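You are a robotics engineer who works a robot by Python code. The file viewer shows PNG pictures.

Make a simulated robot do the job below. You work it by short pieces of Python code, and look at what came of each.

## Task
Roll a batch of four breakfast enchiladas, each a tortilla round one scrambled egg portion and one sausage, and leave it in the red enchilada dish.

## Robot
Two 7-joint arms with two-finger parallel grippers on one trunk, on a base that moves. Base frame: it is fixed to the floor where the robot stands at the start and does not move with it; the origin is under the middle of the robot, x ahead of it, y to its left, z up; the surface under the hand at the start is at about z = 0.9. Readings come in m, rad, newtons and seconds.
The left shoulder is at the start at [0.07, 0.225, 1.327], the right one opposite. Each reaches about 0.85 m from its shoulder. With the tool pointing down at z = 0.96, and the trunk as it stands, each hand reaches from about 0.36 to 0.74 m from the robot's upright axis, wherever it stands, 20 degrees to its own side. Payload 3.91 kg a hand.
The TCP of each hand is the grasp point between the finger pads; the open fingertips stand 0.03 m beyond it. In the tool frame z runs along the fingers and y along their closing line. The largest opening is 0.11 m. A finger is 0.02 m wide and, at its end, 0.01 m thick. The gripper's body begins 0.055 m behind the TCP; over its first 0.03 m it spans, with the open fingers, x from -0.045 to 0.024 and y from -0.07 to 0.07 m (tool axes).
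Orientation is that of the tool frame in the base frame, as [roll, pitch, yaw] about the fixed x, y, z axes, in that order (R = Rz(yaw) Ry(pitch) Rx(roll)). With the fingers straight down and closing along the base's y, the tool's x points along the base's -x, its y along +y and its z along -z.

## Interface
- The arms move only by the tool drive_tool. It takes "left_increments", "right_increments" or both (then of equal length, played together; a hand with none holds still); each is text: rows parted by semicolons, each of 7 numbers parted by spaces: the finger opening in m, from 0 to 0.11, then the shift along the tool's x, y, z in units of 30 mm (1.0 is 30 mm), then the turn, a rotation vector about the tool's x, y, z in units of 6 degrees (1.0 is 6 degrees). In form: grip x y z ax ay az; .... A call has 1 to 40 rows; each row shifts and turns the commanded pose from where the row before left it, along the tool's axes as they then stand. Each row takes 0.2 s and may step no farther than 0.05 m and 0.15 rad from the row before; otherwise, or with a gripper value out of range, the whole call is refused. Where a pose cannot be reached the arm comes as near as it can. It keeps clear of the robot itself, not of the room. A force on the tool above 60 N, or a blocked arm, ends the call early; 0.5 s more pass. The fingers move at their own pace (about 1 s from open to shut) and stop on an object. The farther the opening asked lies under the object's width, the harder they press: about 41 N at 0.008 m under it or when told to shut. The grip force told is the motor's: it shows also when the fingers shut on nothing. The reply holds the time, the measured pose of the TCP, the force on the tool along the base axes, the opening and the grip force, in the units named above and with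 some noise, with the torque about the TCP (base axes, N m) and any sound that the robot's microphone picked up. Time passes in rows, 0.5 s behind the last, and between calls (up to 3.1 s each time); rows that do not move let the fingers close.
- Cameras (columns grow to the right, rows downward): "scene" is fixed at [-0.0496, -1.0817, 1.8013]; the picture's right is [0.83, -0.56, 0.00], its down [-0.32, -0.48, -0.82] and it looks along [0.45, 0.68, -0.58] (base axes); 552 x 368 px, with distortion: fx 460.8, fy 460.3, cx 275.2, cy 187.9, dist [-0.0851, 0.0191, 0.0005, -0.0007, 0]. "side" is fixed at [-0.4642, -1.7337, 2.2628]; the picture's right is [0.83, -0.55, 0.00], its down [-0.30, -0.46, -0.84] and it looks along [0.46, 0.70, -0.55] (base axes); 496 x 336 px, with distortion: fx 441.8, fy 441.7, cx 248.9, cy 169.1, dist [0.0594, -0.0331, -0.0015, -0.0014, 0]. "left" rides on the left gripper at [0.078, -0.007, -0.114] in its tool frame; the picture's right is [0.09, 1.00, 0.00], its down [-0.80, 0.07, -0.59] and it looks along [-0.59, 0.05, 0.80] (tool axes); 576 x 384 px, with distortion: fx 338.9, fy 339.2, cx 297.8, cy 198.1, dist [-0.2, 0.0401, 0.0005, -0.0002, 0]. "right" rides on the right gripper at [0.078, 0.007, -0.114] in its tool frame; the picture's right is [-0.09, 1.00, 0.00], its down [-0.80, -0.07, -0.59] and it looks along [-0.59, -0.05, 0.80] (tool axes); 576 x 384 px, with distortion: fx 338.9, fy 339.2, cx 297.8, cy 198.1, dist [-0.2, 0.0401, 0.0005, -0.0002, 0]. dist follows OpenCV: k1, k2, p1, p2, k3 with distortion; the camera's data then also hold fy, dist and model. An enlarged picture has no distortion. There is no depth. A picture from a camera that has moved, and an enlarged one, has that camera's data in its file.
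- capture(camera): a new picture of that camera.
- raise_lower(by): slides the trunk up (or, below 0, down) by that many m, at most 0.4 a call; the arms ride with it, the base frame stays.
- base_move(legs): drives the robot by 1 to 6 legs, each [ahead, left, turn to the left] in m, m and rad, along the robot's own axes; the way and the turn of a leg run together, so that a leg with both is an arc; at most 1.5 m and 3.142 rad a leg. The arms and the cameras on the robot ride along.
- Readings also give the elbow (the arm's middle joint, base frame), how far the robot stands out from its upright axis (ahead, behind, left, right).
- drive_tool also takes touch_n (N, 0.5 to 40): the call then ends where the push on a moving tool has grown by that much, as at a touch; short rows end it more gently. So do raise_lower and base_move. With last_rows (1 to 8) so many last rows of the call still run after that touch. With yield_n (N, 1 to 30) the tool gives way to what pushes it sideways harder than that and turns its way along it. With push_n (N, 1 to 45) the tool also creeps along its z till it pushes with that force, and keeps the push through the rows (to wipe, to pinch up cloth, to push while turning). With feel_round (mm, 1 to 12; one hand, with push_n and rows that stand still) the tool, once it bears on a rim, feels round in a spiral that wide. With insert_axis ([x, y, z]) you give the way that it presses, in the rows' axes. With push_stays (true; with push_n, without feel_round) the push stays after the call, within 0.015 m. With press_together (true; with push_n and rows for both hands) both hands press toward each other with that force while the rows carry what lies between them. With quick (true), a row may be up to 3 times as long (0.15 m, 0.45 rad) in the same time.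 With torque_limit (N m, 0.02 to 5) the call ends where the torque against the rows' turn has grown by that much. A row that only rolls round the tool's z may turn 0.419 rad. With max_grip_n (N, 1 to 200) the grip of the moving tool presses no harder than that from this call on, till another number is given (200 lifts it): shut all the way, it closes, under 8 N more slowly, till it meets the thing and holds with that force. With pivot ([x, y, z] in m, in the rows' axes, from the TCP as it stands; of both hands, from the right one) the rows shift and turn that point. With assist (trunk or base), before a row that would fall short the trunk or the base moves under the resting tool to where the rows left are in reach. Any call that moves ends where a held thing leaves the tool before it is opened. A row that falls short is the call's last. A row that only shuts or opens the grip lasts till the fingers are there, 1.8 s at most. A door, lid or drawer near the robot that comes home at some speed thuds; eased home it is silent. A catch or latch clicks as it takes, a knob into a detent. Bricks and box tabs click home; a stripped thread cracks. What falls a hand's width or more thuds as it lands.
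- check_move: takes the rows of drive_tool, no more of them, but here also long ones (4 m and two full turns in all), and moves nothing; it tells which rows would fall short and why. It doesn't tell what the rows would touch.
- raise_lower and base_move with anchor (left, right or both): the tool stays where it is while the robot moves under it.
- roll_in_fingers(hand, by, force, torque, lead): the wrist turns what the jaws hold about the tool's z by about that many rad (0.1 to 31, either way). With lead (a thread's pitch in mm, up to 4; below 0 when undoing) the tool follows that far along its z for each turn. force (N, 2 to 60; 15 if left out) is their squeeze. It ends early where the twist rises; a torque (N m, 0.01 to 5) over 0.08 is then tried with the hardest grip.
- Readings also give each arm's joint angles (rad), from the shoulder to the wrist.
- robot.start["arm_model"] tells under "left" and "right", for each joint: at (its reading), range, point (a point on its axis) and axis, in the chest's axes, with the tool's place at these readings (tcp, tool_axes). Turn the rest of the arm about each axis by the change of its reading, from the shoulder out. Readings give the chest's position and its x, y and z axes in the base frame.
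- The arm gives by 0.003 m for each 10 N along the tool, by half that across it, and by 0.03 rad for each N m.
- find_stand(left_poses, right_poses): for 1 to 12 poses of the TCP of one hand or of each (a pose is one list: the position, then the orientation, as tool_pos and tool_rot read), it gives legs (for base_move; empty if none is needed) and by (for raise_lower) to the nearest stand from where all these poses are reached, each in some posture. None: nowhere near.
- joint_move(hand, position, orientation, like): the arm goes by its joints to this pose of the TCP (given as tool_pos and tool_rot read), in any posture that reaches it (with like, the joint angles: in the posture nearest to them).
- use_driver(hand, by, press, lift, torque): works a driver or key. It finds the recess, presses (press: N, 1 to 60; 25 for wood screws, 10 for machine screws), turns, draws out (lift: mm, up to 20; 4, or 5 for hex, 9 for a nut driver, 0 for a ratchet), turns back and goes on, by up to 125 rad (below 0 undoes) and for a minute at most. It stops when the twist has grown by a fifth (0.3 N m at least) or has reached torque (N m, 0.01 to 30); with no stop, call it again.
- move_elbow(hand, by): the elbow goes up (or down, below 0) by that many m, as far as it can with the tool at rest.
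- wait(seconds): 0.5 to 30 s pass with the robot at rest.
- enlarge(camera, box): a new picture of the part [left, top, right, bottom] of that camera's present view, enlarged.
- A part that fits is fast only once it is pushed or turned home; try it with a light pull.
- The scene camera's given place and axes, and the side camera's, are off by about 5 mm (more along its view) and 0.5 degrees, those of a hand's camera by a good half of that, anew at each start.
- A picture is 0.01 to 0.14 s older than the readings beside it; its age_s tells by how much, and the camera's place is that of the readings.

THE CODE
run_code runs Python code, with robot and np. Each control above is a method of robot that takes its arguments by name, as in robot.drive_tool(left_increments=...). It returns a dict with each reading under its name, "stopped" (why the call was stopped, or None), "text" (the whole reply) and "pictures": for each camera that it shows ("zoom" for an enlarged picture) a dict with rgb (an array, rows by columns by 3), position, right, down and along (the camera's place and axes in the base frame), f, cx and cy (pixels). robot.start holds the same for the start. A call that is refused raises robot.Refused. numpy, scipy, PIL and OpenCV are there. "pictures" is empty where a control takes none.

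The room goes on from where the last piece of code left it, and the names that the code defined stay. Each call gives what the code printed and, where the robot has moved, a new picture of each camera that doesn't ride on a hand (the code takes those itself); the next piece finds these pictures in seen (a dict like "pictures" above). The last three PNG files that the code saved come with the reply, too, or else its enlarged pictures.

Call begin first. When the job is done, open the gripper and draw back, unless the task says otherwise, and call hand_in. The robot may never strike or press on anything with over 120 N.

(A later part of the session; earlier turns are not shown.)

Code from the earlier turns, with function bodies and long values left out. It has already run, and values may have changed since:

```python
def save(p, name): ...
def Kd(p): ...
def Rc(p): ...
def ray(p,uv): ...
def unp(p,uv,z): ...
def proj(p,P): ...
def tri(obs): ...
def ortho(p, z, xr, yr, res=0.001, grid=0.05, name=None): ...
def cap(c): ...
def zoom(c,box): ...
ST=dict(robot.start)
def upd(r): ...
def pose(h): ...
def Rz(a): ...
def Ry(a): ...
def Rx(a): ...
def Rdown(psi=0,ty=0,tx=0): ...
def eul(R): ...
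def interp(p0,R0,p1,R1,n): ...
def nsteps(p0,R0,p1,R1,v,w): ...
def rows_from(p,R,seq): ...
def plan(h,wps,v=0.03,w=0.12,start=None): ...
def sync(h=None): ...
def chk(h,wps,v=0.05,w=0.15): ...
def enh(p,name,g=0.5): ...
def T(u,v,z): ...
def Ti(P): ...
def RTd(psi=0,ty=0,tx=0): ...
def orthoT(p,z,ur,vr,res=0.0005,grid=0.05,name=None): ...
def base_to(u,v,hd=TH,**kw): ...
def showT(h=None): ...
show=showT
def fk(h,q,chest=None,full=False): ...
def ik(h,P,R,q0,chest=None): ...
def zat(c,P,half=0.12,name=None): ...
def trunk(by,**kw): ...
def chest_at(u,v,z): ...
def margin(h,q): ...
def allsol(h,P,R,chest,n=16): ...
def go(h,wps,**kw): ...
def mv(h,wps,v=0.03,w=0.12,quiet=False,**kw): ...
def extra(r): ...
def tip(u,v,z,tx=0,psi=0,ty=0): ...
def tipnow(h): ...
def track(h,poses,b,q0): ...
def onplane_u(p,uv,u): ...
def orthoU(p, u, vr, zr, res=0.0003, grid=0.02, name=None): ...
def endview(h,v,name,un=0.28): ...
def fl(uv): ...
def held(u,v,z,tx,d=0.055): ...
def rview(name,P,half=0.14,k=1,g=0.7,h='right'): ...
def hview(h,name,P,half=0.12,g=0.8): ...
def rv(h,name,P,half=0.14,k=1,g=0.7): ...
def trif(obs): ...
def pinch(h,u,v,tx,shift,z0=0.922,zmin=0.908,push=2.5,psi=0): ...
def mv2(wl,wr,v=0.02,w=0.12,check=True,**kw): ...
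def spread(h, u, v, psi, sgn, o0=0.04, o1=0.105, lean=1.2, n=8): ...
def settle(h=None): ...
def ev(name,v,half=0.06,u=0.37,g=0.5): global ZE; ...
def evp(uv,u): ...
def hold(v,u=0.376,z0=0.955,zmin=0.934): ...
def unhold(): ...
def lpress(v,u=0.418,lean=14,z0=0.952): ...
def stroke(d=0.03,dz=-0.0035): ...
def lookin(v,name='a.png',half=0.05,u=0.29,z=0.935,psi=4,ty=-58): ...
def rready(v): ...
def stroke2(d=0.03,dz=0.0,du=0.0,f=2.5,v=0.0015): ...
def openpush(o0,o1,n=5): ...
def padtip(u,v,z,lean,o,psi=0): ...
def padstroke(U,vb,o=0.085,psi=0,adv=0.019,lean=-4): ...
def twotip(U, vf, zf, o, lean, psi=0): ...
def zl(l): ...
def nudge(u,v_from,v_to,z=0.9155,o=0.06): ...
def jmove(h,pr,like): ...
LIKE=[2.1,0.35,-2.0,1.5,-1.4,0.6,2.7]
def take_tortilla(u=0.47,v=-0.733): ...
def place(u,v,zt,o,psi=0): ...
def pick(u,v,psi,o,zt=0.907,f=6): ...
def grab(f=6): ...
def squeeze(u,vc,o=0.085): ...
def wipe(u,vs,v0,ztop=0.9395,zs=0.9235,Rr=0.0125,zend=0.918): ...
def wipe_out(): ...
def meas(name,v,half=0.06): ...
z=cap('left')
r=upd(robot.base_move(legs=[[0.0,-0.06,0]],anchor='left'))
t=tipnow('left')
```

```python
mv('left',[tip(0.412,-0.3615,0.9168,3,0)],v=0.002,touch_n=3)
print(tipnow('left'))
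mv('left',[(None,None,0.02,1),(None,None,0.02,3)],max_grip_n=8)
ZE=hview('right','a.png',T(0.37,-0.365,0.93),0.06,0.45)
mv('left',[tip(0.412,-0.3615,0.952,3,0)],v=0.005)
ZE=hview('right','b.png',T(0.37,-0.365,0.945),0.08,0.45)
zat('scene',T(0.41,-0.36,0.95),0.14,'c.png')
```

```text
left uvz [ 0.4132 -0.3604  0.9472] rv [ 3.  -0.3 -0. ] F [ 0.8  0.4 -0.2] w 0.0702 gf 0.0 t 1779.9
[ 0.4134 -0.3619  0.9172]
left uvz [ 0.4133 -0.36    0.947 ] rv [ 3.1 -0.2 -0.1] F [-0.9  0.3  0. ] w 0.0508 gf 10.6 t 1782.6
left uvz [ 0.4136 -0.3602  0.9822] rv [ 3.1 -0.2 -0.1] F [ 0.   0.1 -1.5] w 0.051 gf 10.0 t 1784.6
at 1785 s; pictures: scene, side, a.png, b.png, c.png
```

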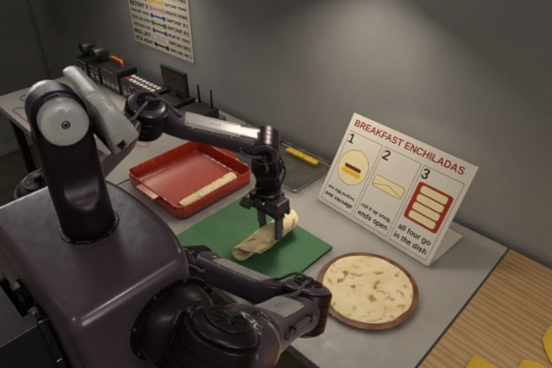

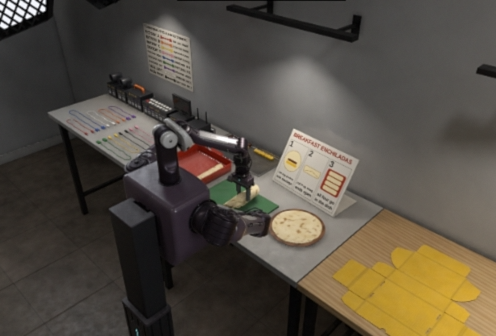

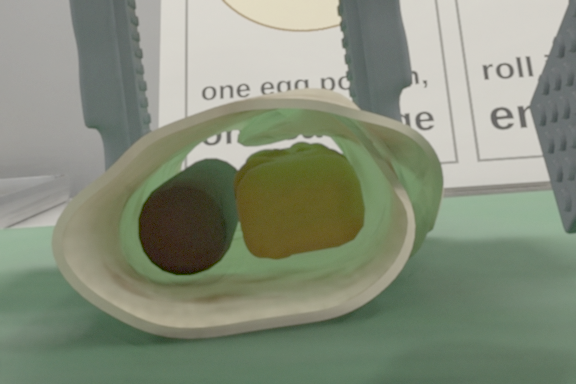

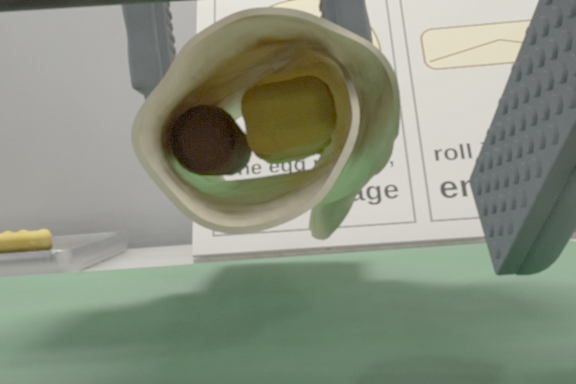

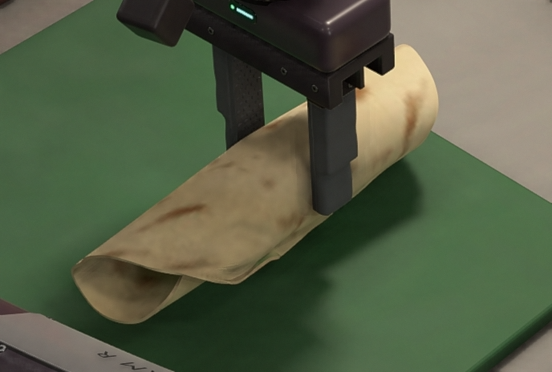

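```python
go('left',[tip(0.412,-0.3615,1.02,0,0)],v=0.012,w=0.05)
go('right',[tip(0.262,-0.40,0.985,0,10,-55),tip(0.30,-0.58,1.07,0,10,-35),tip(0.30,-0.68,1.12,0,0,0)],v=0.04,w=0.15)
base_to(-0.13,-0.17)
show()
go('left',[tip(0.45,0.074,1.02,0,0)],v=0.015,w=0.05)
z=cap('left'); orthoT(z,0.925,(0.30,0.62),(-0.12,0.24),res=0.0006,grid=0.02,name='a.png')
zat('scene',T(0.45,0.05,0.96),0.2,'c.png')
```

```text
left uvz [ 0.4122 -0.3625  1.0519] rv [-0.  -0.2 -0.1] F [-0.  -1.  -1.5] w 0.051 gf 10.3 t 1786.3
NOT MOVED: right hand would fall short: row 8, 9, 10, 11, 12 (row 8: the arm would meet the robot's body; short by 0.01 m and 0.052 rad; another posture of the arm reaches the last pose; with assist the robot looks for a place from which the rows are in reach)
Traceback (most recent call last):
  File "code293", line 2, in <module>
    go('right',[tip(0.262,-0.40,0.985,0,10,-55),tip(0.30,-0.58,1.07,0,10,-35),tip(0.30,-0.68,1.12,0,0,0)],v=0.04,w=0.15)
    ~~^^^^^^^^^^^^^^^^^^^^^^^^^^^^^^^^^^^^^^^^^^^^^^^^^^^^^^^^^^^^^^^^^^^^^^^^^^^^^^^^^^^^^^^^^^^^^^^^^^^^^^^^^^^^^^^^^^
  File "code21", line 6, in go
    print('NOT MOVED:',r['text']); raise RuntimeError('unreachable')
                                   ^^^^^^^^^^^^^^^^^^^^^^^^^^^^^^^^^
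RuntimeError: unreachable
at 1787 s; pictures: scene, side
```

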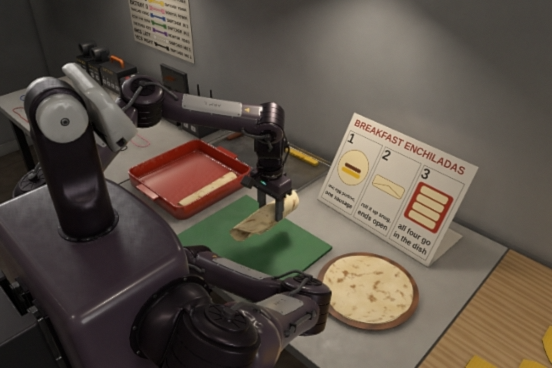

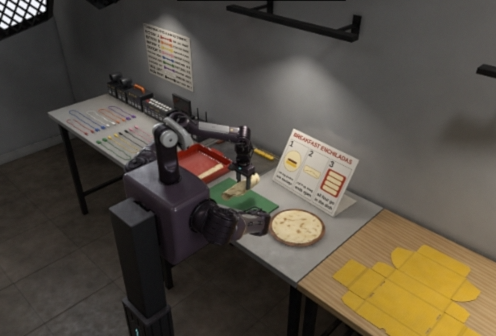

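```python
print(ST['right_joint angles'],ST['right_elbow'],LIKE)
for w in ([tip(0.262,-0.40,0.985,0,10,-55),tip(0.30,-0.58,1.03,0,10,-50),tip(0.36,-0.68,1.08,0,10,-25),tip(0.36,-0.70,1.12,0,0,0)],
          [tip(0.262,-0.40,0.985,0,10,-55),tip(0.30,-0.58,1.03,0,10,-50)],
          [tip(0.262,-0.40,0.985,0,10,-55),tip(0.32,-0.55,1.03,0,15,-50),tip(0.36,-0.66,1.05,0,15,-20),tip(0.36,-0.68,1.08,0,0,0)]):
    chk('right',w)
```

```text
[0.997, -0.129, -1.808, 1.529, -0.641, -1.578, 2.396] [0.2918, -0.6537, 1.1521] [2.1, 0.35, -2.0, 1.5, -1.4, 0.6, 2.7]
right hand would fall short: row 8, 9, 10, 11, 12, 13 (row 8: the arm would meet the robot's body; short by 0.008 m and 0.035 rad; another posture of the arm reaches the last pose; with assist the robot looks for a place from which the rows are in reach)
every row is in reach
every row is in reach
at 1787 s; pictures: scene, side
```

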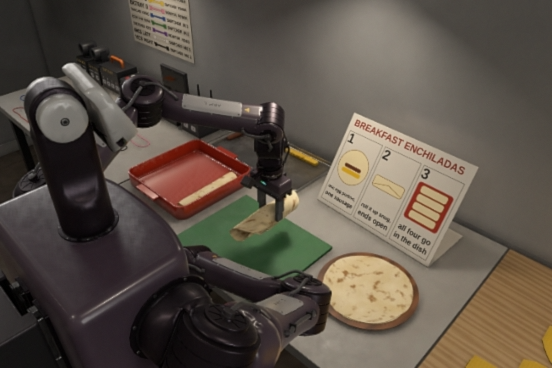

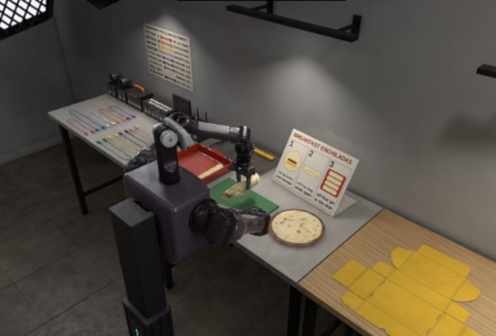

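```python
go('right',[tip(0.262,-0.44,0.985,0,10,-55),tip(0.32,-0.55,1.03,0,15,-50),tip(0.36,-0.66,1.05,0,15,-20),tip(0.36,-0.68,1.08,0,0,0)],v=0.04,w=0.15)
base_to(-0.13,-0.17)
show()
go('left',[tip(0.45,0.074,1.02,0,0)],v=0.015,w=0.05)
z=cap('left'); orthoT(z,0.925,(0.30,0.62),(-0.12,0.24),res=0.0006,grid=0.02,name='a.png')
zat('scene',T(0.45,0.05,0.96),0.2,'c.png')
```

```text
right uvz [ 0.3596 -0.6813  1.1103] rv [-0.1 -0.2 -0. ] F [-0.6  0.5  0.1] w 0.0906 gf 0.0 t 1790.5
base [-0.134  -0.1639  0.    ] 12.3185925953127
left uvz [0.4473 0.006  1.051 ] rv [-0.1 -0.2 -0.2] F [-0.3  0.1 -1.3] w 0.0509 gf 9.9 t 1804.5
right uvz [ 0.3958 -0.3119  1.109 ] rv [-0.1 -0.2 -0.1] F [-0.4  0.7 -0.1] w 0.0906 gf 0.1 t 1804.5
left uvz [0.4498 0.0741 1.0493] rv [-0.  -0.2 -0.2] F [ 0.7 -0.2 -1.7] w 0.0509 gf 10.2 t 1805.9
at 1806 s; pictures: scene, side, a.png, c.png
```

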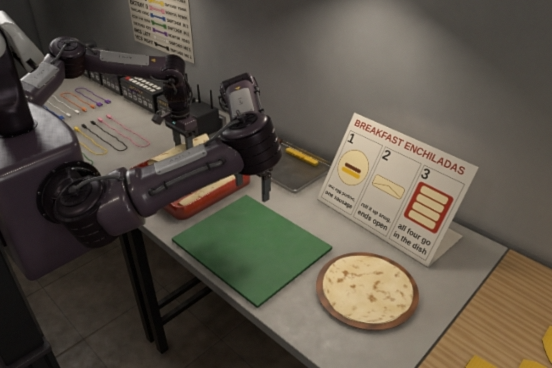

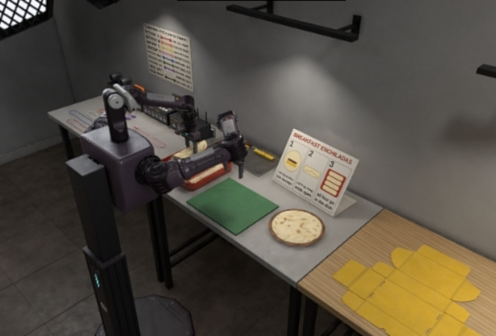

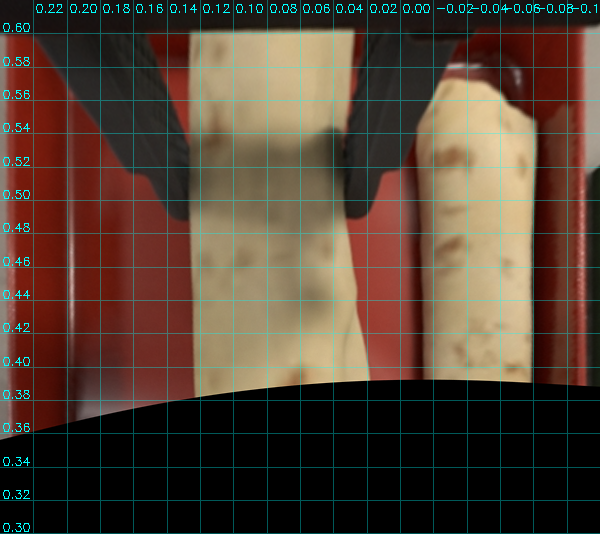

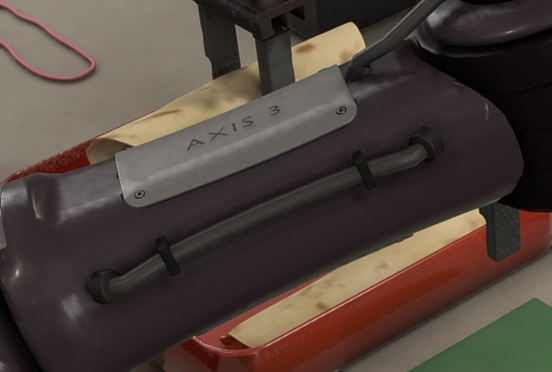

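```python
def tuck(vc,U=0.455,L=-26,zf=0.9148):
    v0=vc+0.05
    go('left',[tip(U,v0,0.985,L),tip(U,v0,0.96,L)],v=0.01,w=0.05,quiet=True)
    w=[tip(U,v0,0.950,L),tip(U,v0-0.013,0.941,L),tip(U,v0-0.026,0.932,L+3),tip(U,v0-0.038,0.9245,-14),tip(U,v0-0.046,0.9185,-4),tip(U,vc,zf,2)]
    chk('left',w)
    settle('left')
    return w
w=tuck(0.029)
hview('left','a.png',T(0.45,0.06,0.93),0.14)
```

```text
every row is in reach
offset left [-0.0012  0.0004 -0.0008]
at 1810 s; pictures: scene, side, a.png
```

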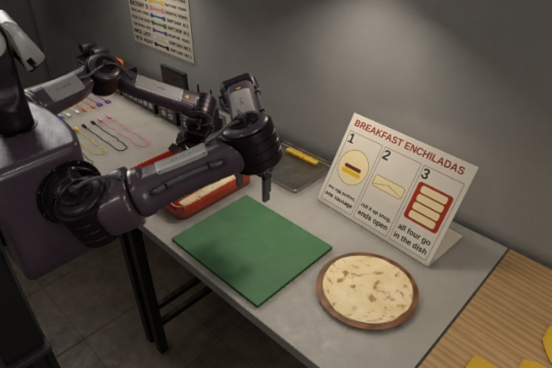

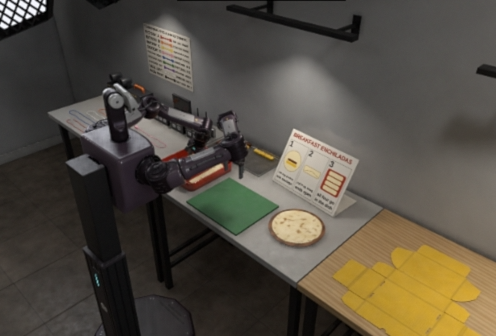

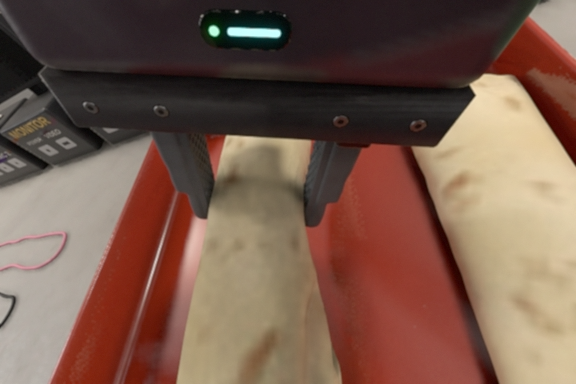

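```python
mv('left',w[:3],v=0.003,w=0.04,touch_n=5)
hview('left','a.png',T(0.44,0.04,0.93),0.12)
mv('left',w[3:],v=0.003,w=0.04,touch_n=6)
print(tipnow('left'))
hview('left','b.png',T(0.44,0.02,0.93),0.12)
```

```text
left uvz [0.4547 0.0424 0.9591] rv [-22.8   0.1   0.2] F [ 0.2 -0.1 -1.6] w 0.0509 gf 10.0 t 1813.9
left uvz [0.4558 0.0324 0.9444] rv [ 2.2 -0.1 -0.1] F [ 0.5 -0.  -1.3] w 0.0508 gf 9.7 t 1816.9
[0.4559 0.0313 0.9144]
at 1817 s; pictures: scene, side, a.png, b.png
```

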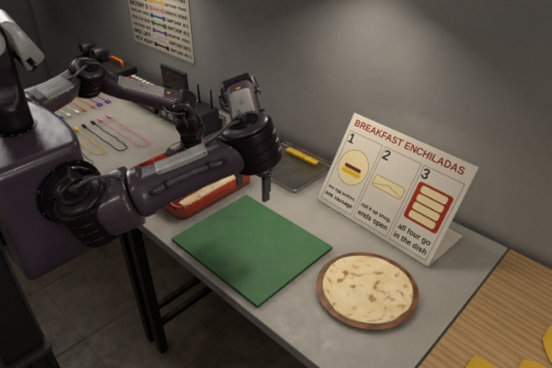

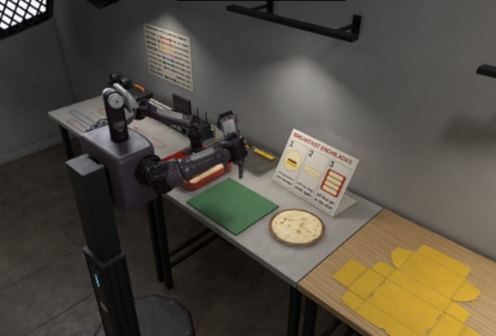

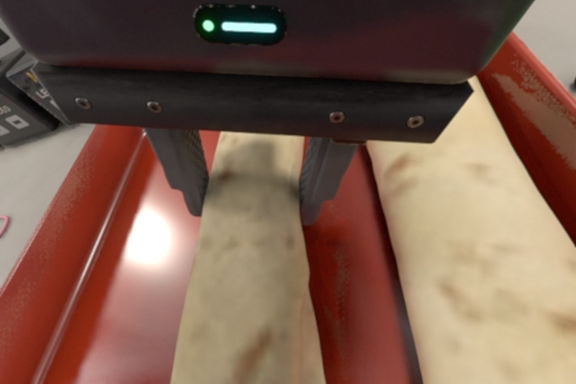

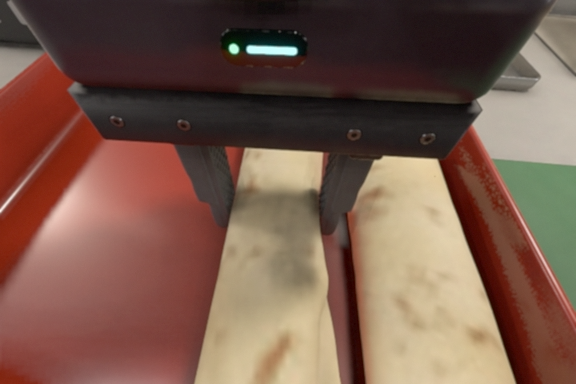

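```python
settle('left')
mv('left',[tip(0.455,0.028,0.9105,2)],v=0.001,touch_n=2.5)
upd(robot.wait(seconds=0.5)); show('left'); print(tipnow('left'))
```

```text
offset left [ 0.0009  0.0024 -0.0003]
left uvz [0.4535 0.0276 0.9412] rv [ 2.2 -0.1  0.1] F [0.6 1.4 0.7] w 0.0508 gf 10.2 t 1819.5
left uvz [0.4534 0.0276 0.9411] rv [ 2.2 -0.1  0.1] F [0.2 0.5 1.7] w 0.0508 gf 10.0 t 1820.0
[0.4534 0.0265 0.9111]
at 1820 s; pictures: scene, side
```

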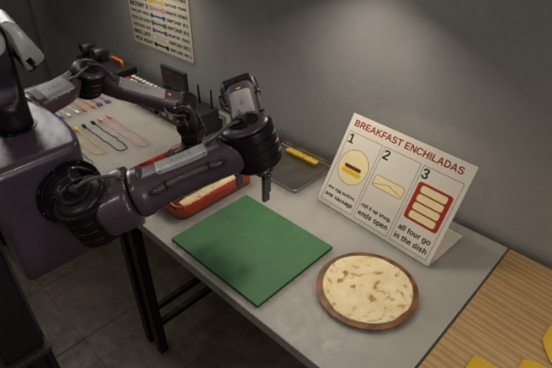

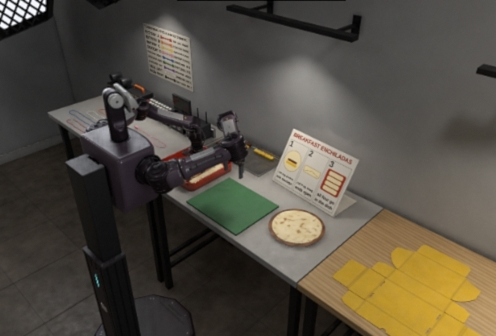

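```python
mv('left',[(None,None,0.058,1),(None,None,0.058,3)],max_grip_n=200)
mv('left',[tip(0.454,0.0275,0.93,1),tip(0.454,0.0275,0.965,0)],v=0.005)
go('left',[tip(0.42,0.03,1.06,0)+(0.11,),(None,None,0.11,1)],v=0.03,quiet=True)
z=cap('left'); orthoT(z,0.925,(0.30,0.62),(-0.12,0.24),res=0.0006,grid=0.02,name='a.png')
go('left',[tip(0.36,0.01,1.03,0)],v=0.03,quiet=True)
hview('left','b.png',T(0.38,0.0,0.92),0.10,0.6)
```

```text
left uvz [0.4542 0.0269 0.9392] rv [ 2.2 -0.1  0. ] F [ 1.   0.1 -0.5] w 0.0576 gf 0.0 t 1821.4
left uvz [0.4526 0.026  0.9955] rv [ 0.  -0.1  0.2] F [0.7 0.7 0. ] w 0.0576 gf 0.0 t 1824.2
at 1827 s; pictures: scene, side, a.png, b.png
```

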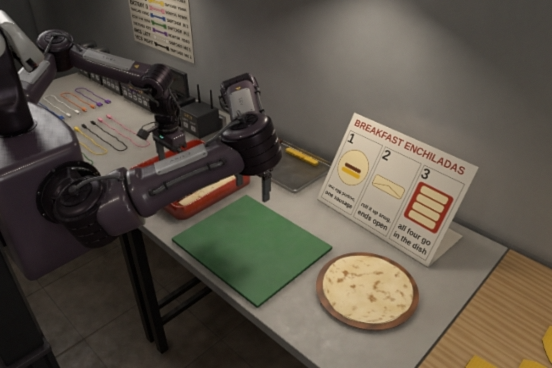

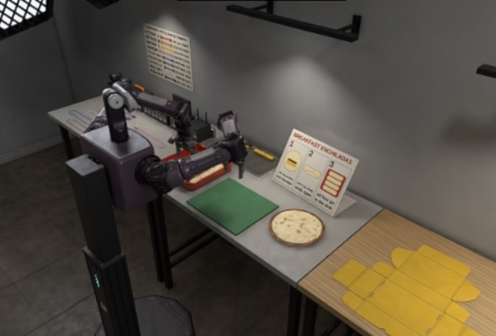

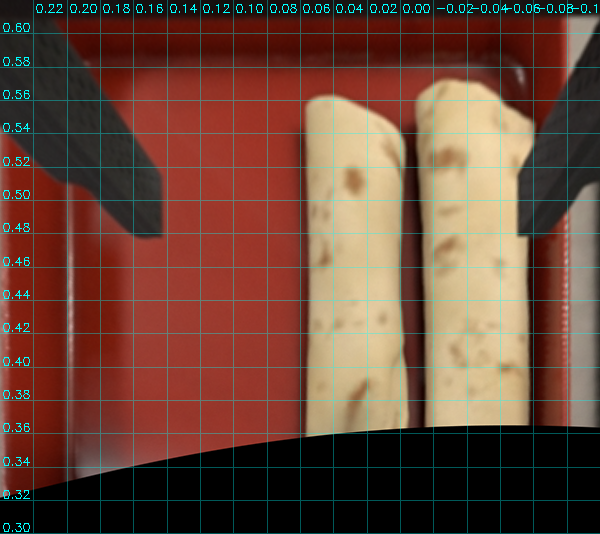

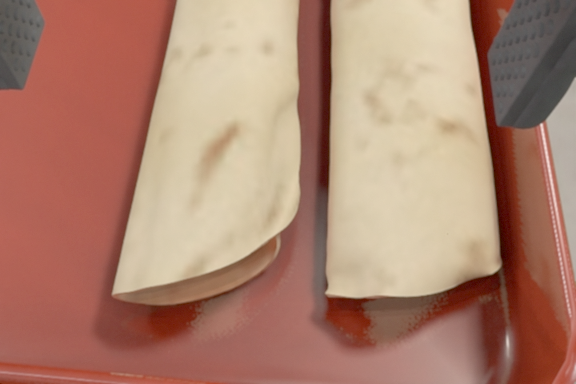

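```python
nudge(0.452,0.057,0.044,z=0.913)
go('left',[tip(0.42,0.05,1.06,0)],v=0.03,quiet=True)
z=cap('left'); orthoT(z,0.925,(0.30,0.62),(-0.12,0.24),res=0.0006,grid=0.02,name='a.png')
```

```text
offset left [-0.0001 -0.0011 -0.0003]
left uvz [0.452  0.0727 0.9422] rv [ 0.2  0.1 90.1] F [ 0.8 -0.8 -1.1] w 0.0598 gf 0.1 t 1832.8
left uvz [0.4519 0.0536 0.9429] rv [ 0.2  0.1 90.1] F [0.1 1.5 0.2] w 0.0598 gf 0.1 t 1834.6
[0.4518 0.0536 0.9129]
at 1840 s; pictures: scene, side, a.png
```

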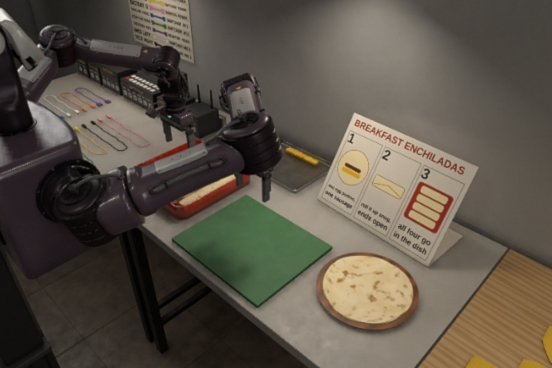

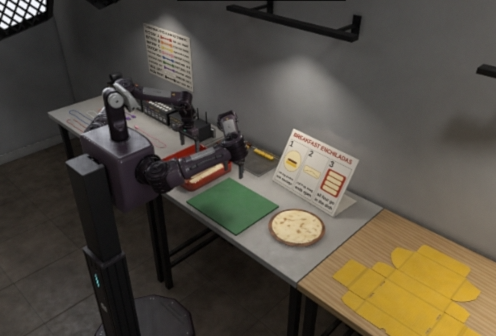

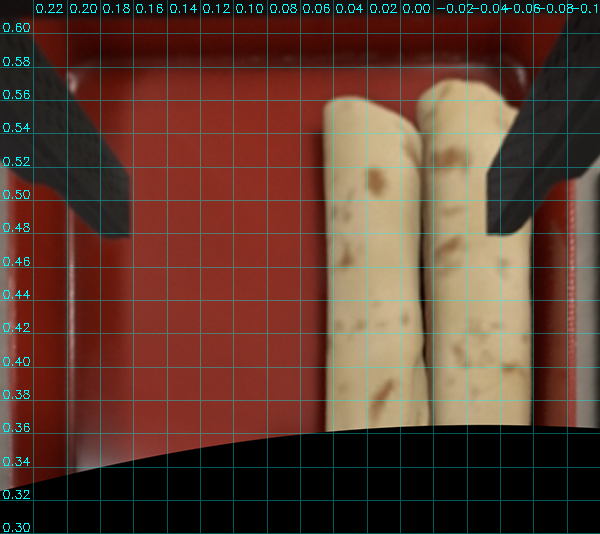

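```python
go('left',[tip(0.33,0.07,1.12,0)],v=0.04,quiet=True)
base_to(-0.10,-0.33)
print(ST['right_joint angles'])
go('right',[tip(0.42,-0.65,1.10,0,0,0)],v=0.04)
z=cap('right'); orthoT(z,0.912,(0.33,0.61),(-0.79,-0.51),res=0.0005,grid=0.02,name='a.png')
zat('scene',T(0.47,-0.65,0.91),0.15,'c.png')
```

```text
base [-0.0979 -0.3329  0.    ] 12.490479933851946
[1.895, 0.531, -1.85, 1.555, -1.457, 0.276, 2.576]
right uvz [ 0.4194 -0.6511  1.1298] rv [ 0.   0.2 -0.2] F [-0.6  1.1  0. ] w 0.0906 gf 0.2 t 1846.5
at 1847 s; pictures: scene, side, a.png, c.png
```

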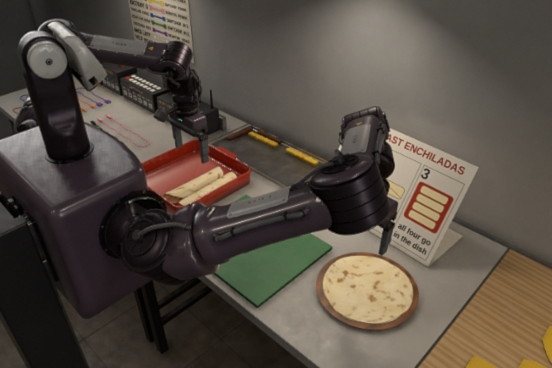

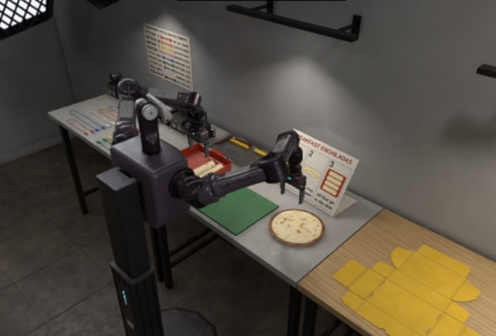

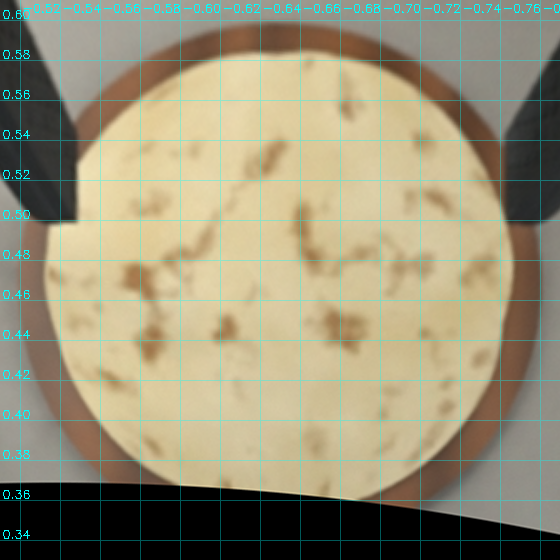

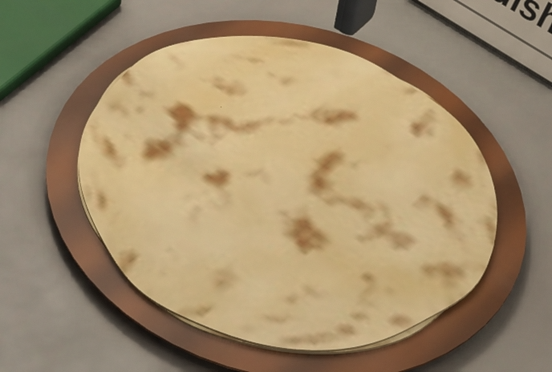

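```python
def take_tortilla(u=0.47,v=-0.568,o=0.03):
    go('right',[tip(u,v,0.96)+(o,),(None,None,o,1),tip(u,v,0.935)],v=0.03,quiet=True,max_grip_n=200)
    settle('right')
    mv('right',[tip(u,v,0.924)],v=0.008,quiet=True)
    mv('right',[tip(u,v,0.903)],v=0.002,touch_n=1.5); print(tipnow('right'))
    mv('right',[(None,None,o,3)],push_n=2,quiet=True)
    mv('right',[(None,None,0.0,1),(None,None,0.0,3)],push_n=2,max_grip_n=12); print(tipnow('right'))
take_tortilla()
mv('right',[tip(0.47,-0.568,0.935)],v=0.006)
zat('scene',T(0.47,-0.60,0.92),0.12,'c.png')
hview('right','a.png',T(0.46,-0.57,0.92),0.08)
```

```text
offset right [-0.0012  0.0001 -0.0016]
  >> stopped in row 8 (right hand): the force on the tool changed by as much as was asked; the commanded pose now lies on the row's line, as far along as the tool got
right uvz [ 0.4712 -0.5683  0.9439] rv [-0.1  0.2 -0.2] F [-1.1  0.4  0.2] w 0.0298 gf 0.0 t 1852.2
[ 0.4712 -0.5682  0.9139]
right uvz [ 0.4694 -0.5681  0.9434] rv [ 0.3 -0.1  0. ] F [ 0.5 -0.6  1.7] w 0.0033 gf 14.7 t 1856.1
[ 0.4695 -0.5683  0.9134]
right uvz [ 0.4706 -0.5687  0.9645] rv [ 0.1 -0.1  0. ] F [-0.5  0.4 -0.5] w 0.0033 gf 14.7 t 1857.5
at 1858 s; pictures: scene, side, c.png, a.png
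```

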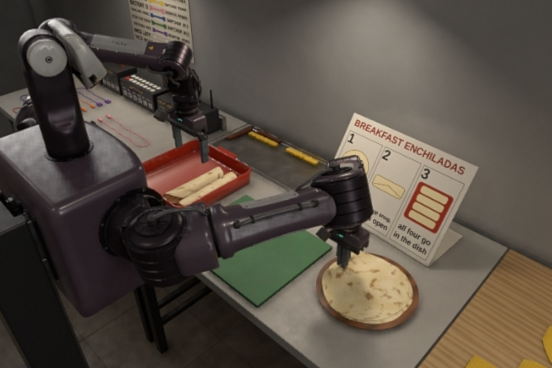

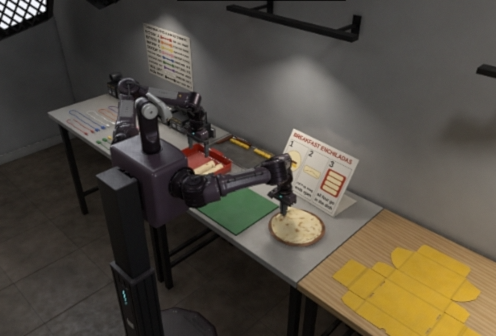

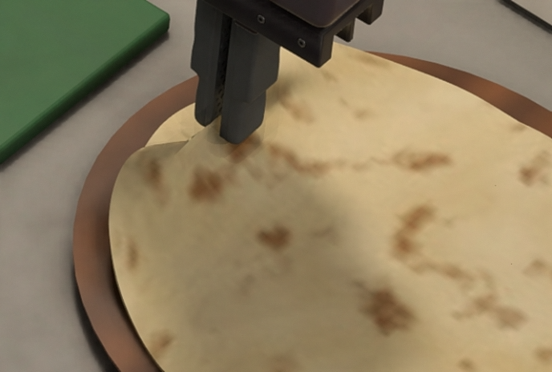

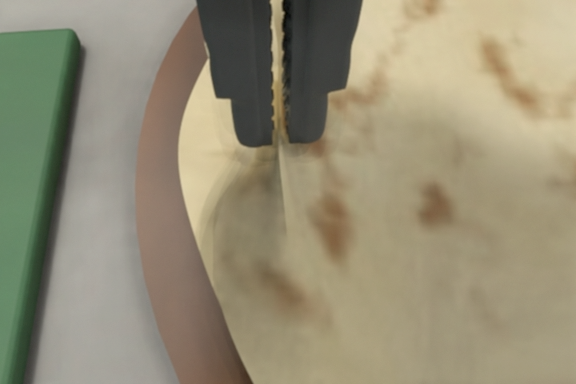

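```python
go('left',[tip(0.33,0.06,1.12,0)],v=0.04,quiet=True)
go('right',[tip(0.468,-0.575,0.97),tip(0.465,-0.565,1.02),tip(0.44,-0.51,1.05)],v=0.012)
zat('scene',T(0.45,-0.55,0.96),0.22,'a.png')
go('right',[tip(0.405,-0.44,1.09),tip(0.40,-0.39,1.08)],v=0.012)
zat('scene',T(0.42,-0.45,0.96),0.22,'b.png')
```

```text
right uvz [ 0.4404 -0.5105  1.08  ] rv [-0.   0.3 -0.1] F [ 0.3 -0.6 -0.5] w 0.0033 gf 14.2 t 1863.1
right uvz [ 0.4016 -0.3904  1.1097] rv [-0.   0.3 -0.1] F [-0.2  0.9 -0.7] w 0.0033 gf 14.6 t 1866.7
at 1867 s; pictures: scene, side, a.png, b.png
```

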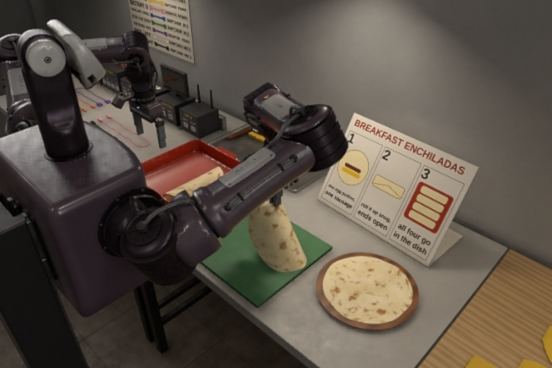

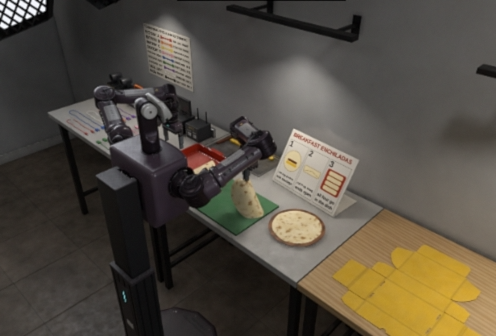

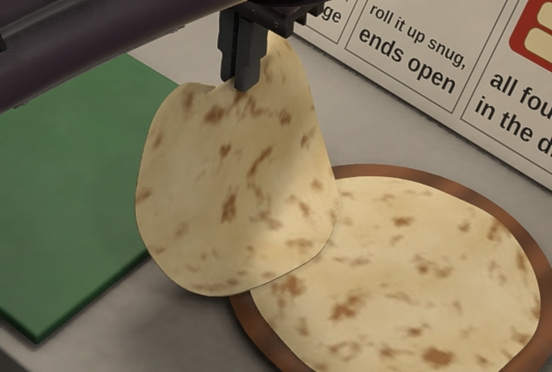

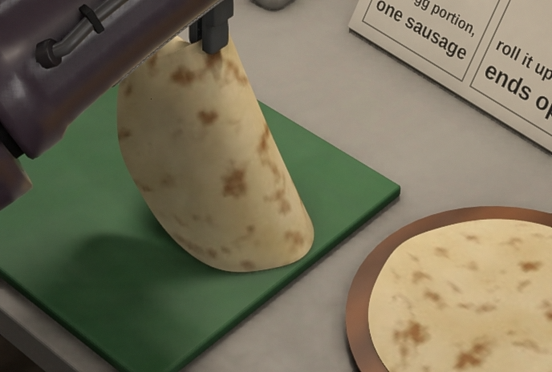

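```python
go('right',[tip(0.40,-0.33,1.035),tip(0.40,-0.265,0.985),tip(0.40,-0.195,0.945)],v=0.012)
settle('right')
hview('right','a.png',T(0.39,-0.21,0.92),0.10)
zat('side',T(0.40,-0.28,0.93),0.2,'b.png')
zat('scene',T(0.40,-0.28,0.93),0.2,'c.png')
```

```text
right uvz [ 0.4018 -0.1943  0.9764] rv [-0.1 -0.1 -0.2] F [ 0.  -0.4  0.3] w 0.0033 gf 14.8 t 1873.9
offset right [0.002  0.0008 0.0013]
at 1875 s; pictures: scene, side, a.png, b.png, c.png
```

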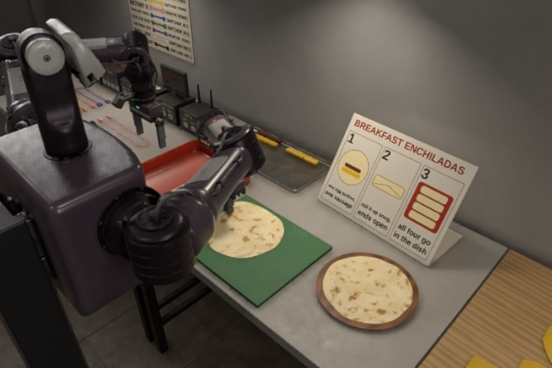

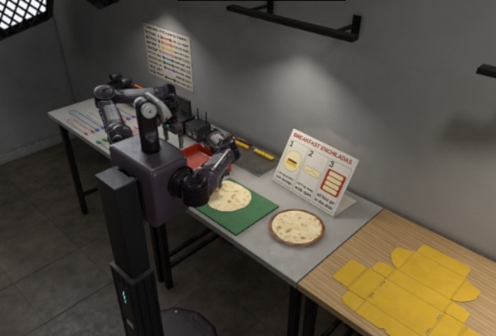

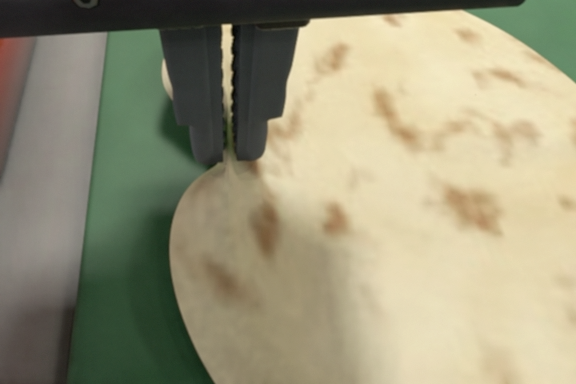

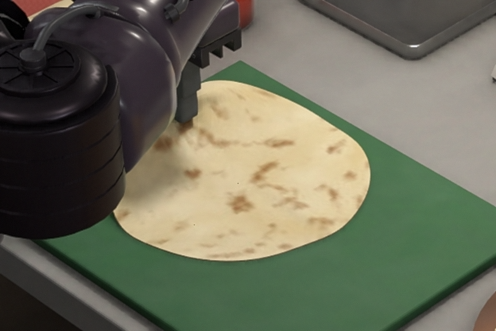

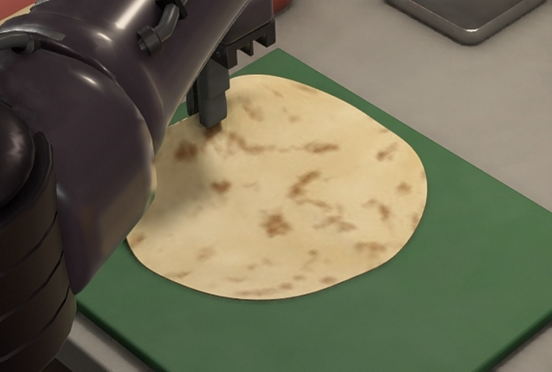

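```python
go('right',[tip(0.40,-0.188,0.94,-25),tip(0.40,-0.188,0.93,-25),tip(0.40,-0.194,0.922,-22)],v=0.005,w=0.08)
hview('right','a.png',T(0.39,-0.20,0.92),0.08)
mv('right',[tip(0.40,-0.196,0.9185,-6)],v=0.003,w=0.08,touch_n=2)
mv('right',[(None,None,0.03,1),(None,None,0.03,2),tip(0.40,-0.196,0.96,0)],v=0.01,max_grip_n=200)
go('right',[tip(0.36,-0.28,1.10,0)+(0.11,)],v=0.04,quiet=True)
z=cap('right'); orthoT(z,0.914,(0.26,0.55),(-0.44,-0.12),res=0.0005,grid=0.02,name='b.png')
zat('scene',T(0.40,-0.26,0.92),0.16,'c.png')
```

```text
right uvz [ 0.3992 -0.2062  0.9486] rv [-22.2   0.1  -0.1] F [ 0.1 -0.6  1. ] w 0.0033 gf 14.1 t 1876.9
right uvz [ 0.3993 -0.1987  0.9492] rv [-6.   0.1 -0.1] F [ 0.3 -0.3  0.6] w 0.0033 gf 14.9 t 1878.2
right uvz [ 0.3989 -0.1965  0.9895] rv [ 0.1  0.1 -0.1] F [-0.1  0.3  0.3] w 0.0304 gf 0.0 t 1881.5
at 1883 s; pictures: scene, side, a.png, b.png, c.png
```

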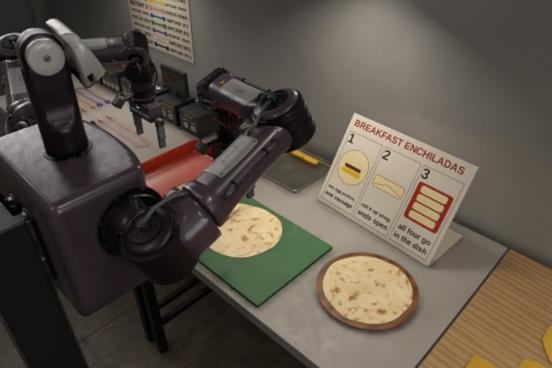

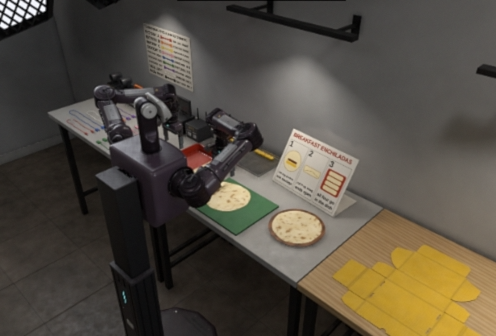

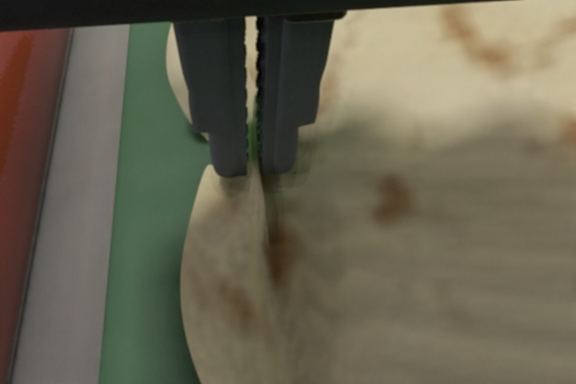

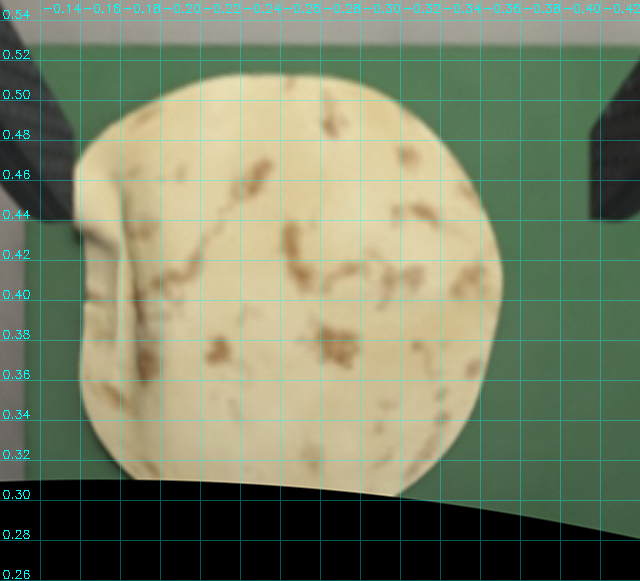

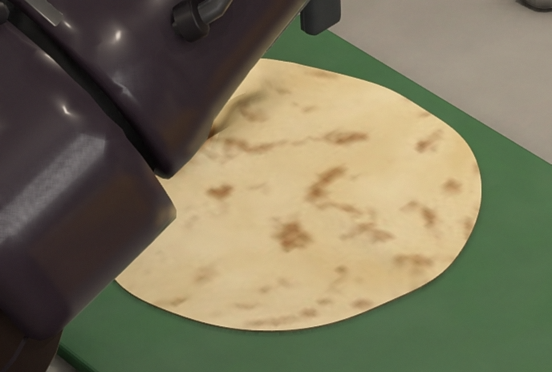

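```python
go('right',[tip(0.34,-0.20,1.0,0,0,-15)],v=0.04,quiet=True)
hview('right','a.png',T(0.40,-0.18,0.915),0.06,0.8)
go('right',[tip(0.33,-0.21,0.98,0,0,-35)],v=0.04,quiet=True)
hview('right','b.png',T(0.40,-0.18,0.915),0.06,0.8)
```

```text
NOT MOVED: right hand would fall short: row 1, 2, 3 (row 1: joint 5, 7 at its end (1 is at the shoulder); short by 0.022 m and 0.052 rad; another posture of the arm reaches the last pose; with assist the robot looks for a place from which the rows are in reach)
Traceback (most recent call last):
  File "code306", line 1, in <module>
    go('right',[tip(0.34,-0.20,1.0,0,0,-15)],v=0.04,quiet=True)
    ~~^^^^^^^^^^^^^^^^^^^^^^^^^^^^^^^^^^^^^^^^^^^^^^^^^^^^^^^^^
  File "code21", line 6, in go
    print('NOT MOVED:',r['text']); raise RuntimeError('unreachable')
                                   ^^^^^^^^^^^^^^^^^^^^^^^^^^^^^^^^^
RuntimeError: unreachable
at 1883 s; pictures: scene, side
```

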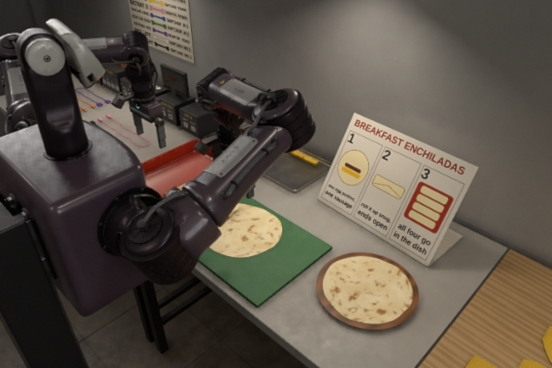

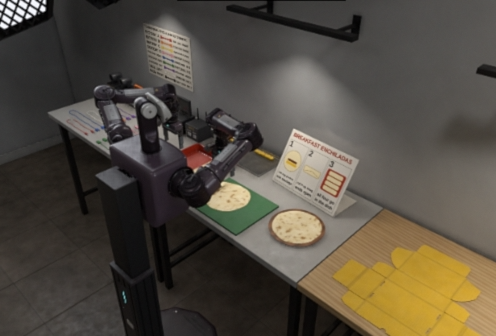

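```python
print(ST['right_joint angles'])
go('right',[tip(0.38,-0.42,1.12,0),tip(0.33,-0.53,1.12,0)],v=0.04)
print(ST['right_joint angles'])
go('left',[tip(0.36,-0.17,1.05,0,0,0),tip(0.37,-0.19,0.97,0,0,-10)],v=0.04,quiet=True)
hview('left','a.png',T(0.40,-0.18,0.915),0.06,0.8)
zat('scene',T(0.40,-0.19,0.92),0.09,'c.png')
```

```text
[1.962, 0.061, -1.805, 1.517, -1.381, 0.393, 3.019]
right uvz [ 0.3293 -0.5314  1.1506] rv [ 0.  -0.3 -0.1] F [ 0.4 -1.2 -0.3] w 0.1098 gf 0.1 t 1885.8
[2.306, 0.798, -2.129, 2.056, -1.339, 0.428, 2.74]
at 1889 s; pictures: scene, side, a.png, c.png
```

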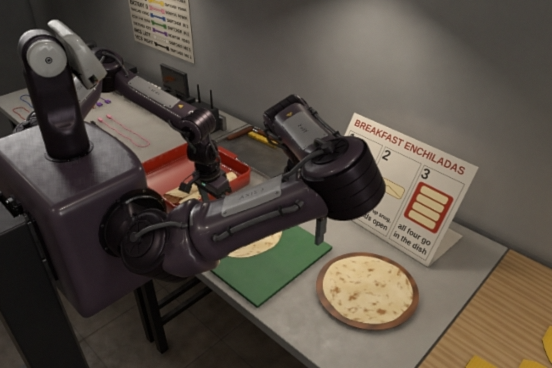

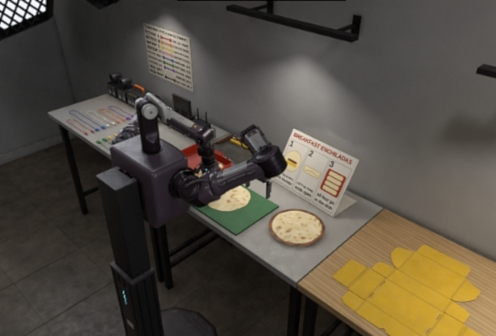

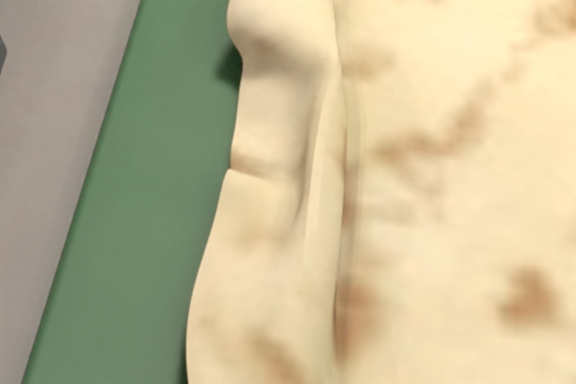

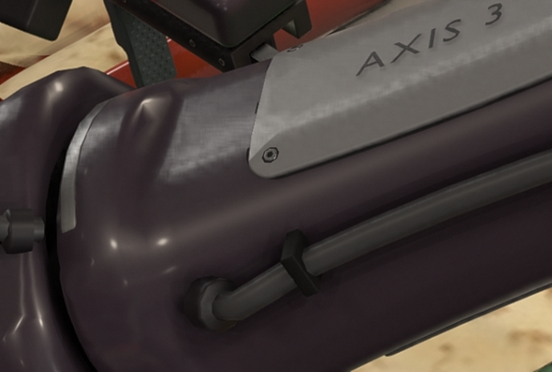

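```python
def iron(u,v,o0=0.024,o1=0.05,psi=0,f=5):
    go('left',[tip(u,v,0.95,0,psi)+(o0,),(None,None,o0,2),tip(u,v,0.932,0,psi)],v=0.02,quiet=True,max_grip_n=200)
    settle('left')
    mv('left',[tip(u,v,0.908,0,psi)],v=0.003,touch_n=2,quiet=True); print(tipnow('left'))
    mv('left',[(None,None,o0,3)],push_n=f,quiet=True)
    mv('left',[(None,None,o1,6),(None,None,o1,2)],push_n=f); print(tipnow('left'))
iron(0.403,-0.184,0.024,0.044)
hview('left','a.png',T(0.40,-0.18,0.915),0.07,0.8)
mv('left',[tip(0.403,-0.184,0.95)],v=0.015,quiet=True)
go('left',[tip(0.37,-0.19,0.97,0,0,-10)+(0.11,),(None,None,0.11,1)],v=0.04,quiet=True)
hview('left','b.png',T(0.40,-0.18,0.915),0.08,0.8)
```

```text
offset left [ 0.0016 -0.0018 -0.0009]
  >> stopped in row 8 (left hand): the force on the tool changed by as much as was asked; the commanded pose now lies on the row's line, as far along as the tool got
[ 0.4042 -0.184   0.9129]
left uvz [ 0.4042 -0.1839  0.9426] rv [-0.  -0.2 -0.1] F [ 0.3 -0.1  4.6] w 0.0434 gf 0.1 t 1896.0
[ 0.4043 -0.1838  0.9126]
at 1899 s; pictures: scene, side, a.png, b.png
```

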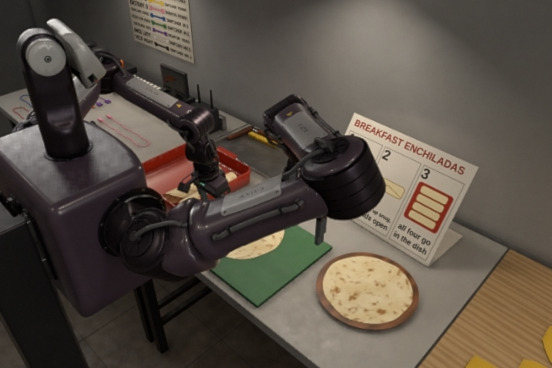

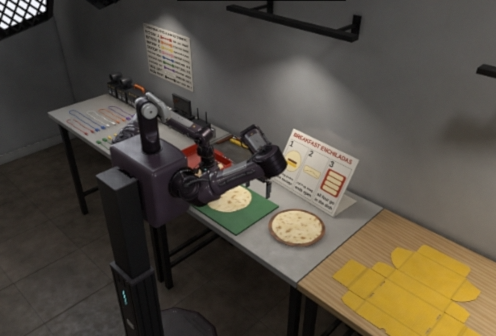

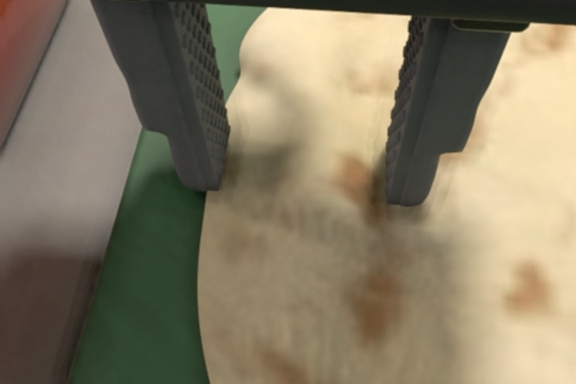

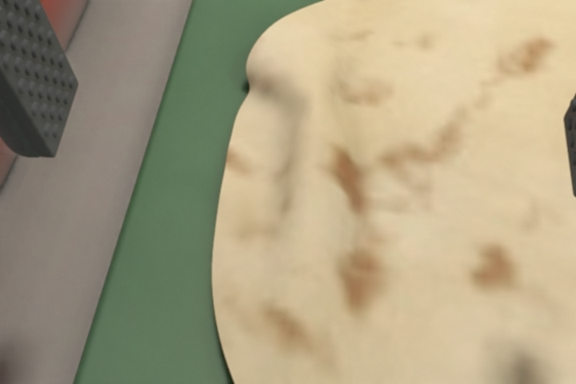

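```python
go('left',[tip(0.345,-0.24,1.10,0,0,0)],v=0.04,quiet=True)
z=cap('left'); orthoT(z,0.914,(0.26,0.55),(-0.44,-0.12),res=0.0005,grid=0.02,name='a.png')
go('left',[tip(0.42,-0.10,1.12,0,0,0)],v=0.04,quiet=True)
go('right',[tip(0.27,-0.52,1.12,0)],v=0.04,quiet=True)
base_to(0.11,-0.32)
show()
go('left',[tip(0.76,-0.06,1.08,0,0,0)],v=0.04,quiet=True)
z=cap('left'); orthoT(z,0.917,(0.68,0.92),(-0.26,0.24),res=0.0007,grid=0.02,name='b.png')
```

```text
base [ 0.1093 -0.3183  0.    ] 12.662367272391194
left uvz [ 0.6287 -0.086   1.149 ] rv [-0.  -0.1  0.2] F [-0.4  0.1  0.3] w 0.1097 gf 0.0 t 1906.4
right uvz [ 0.4763 -0.5081  1.1508] rv [-0.1 -0.2  0. ] F [-0.1  0.3 -0.4] w 0.1098 gf 0.0 t 1906.4
at 1908 s; pictures: scene, side, a.png, b.png
```

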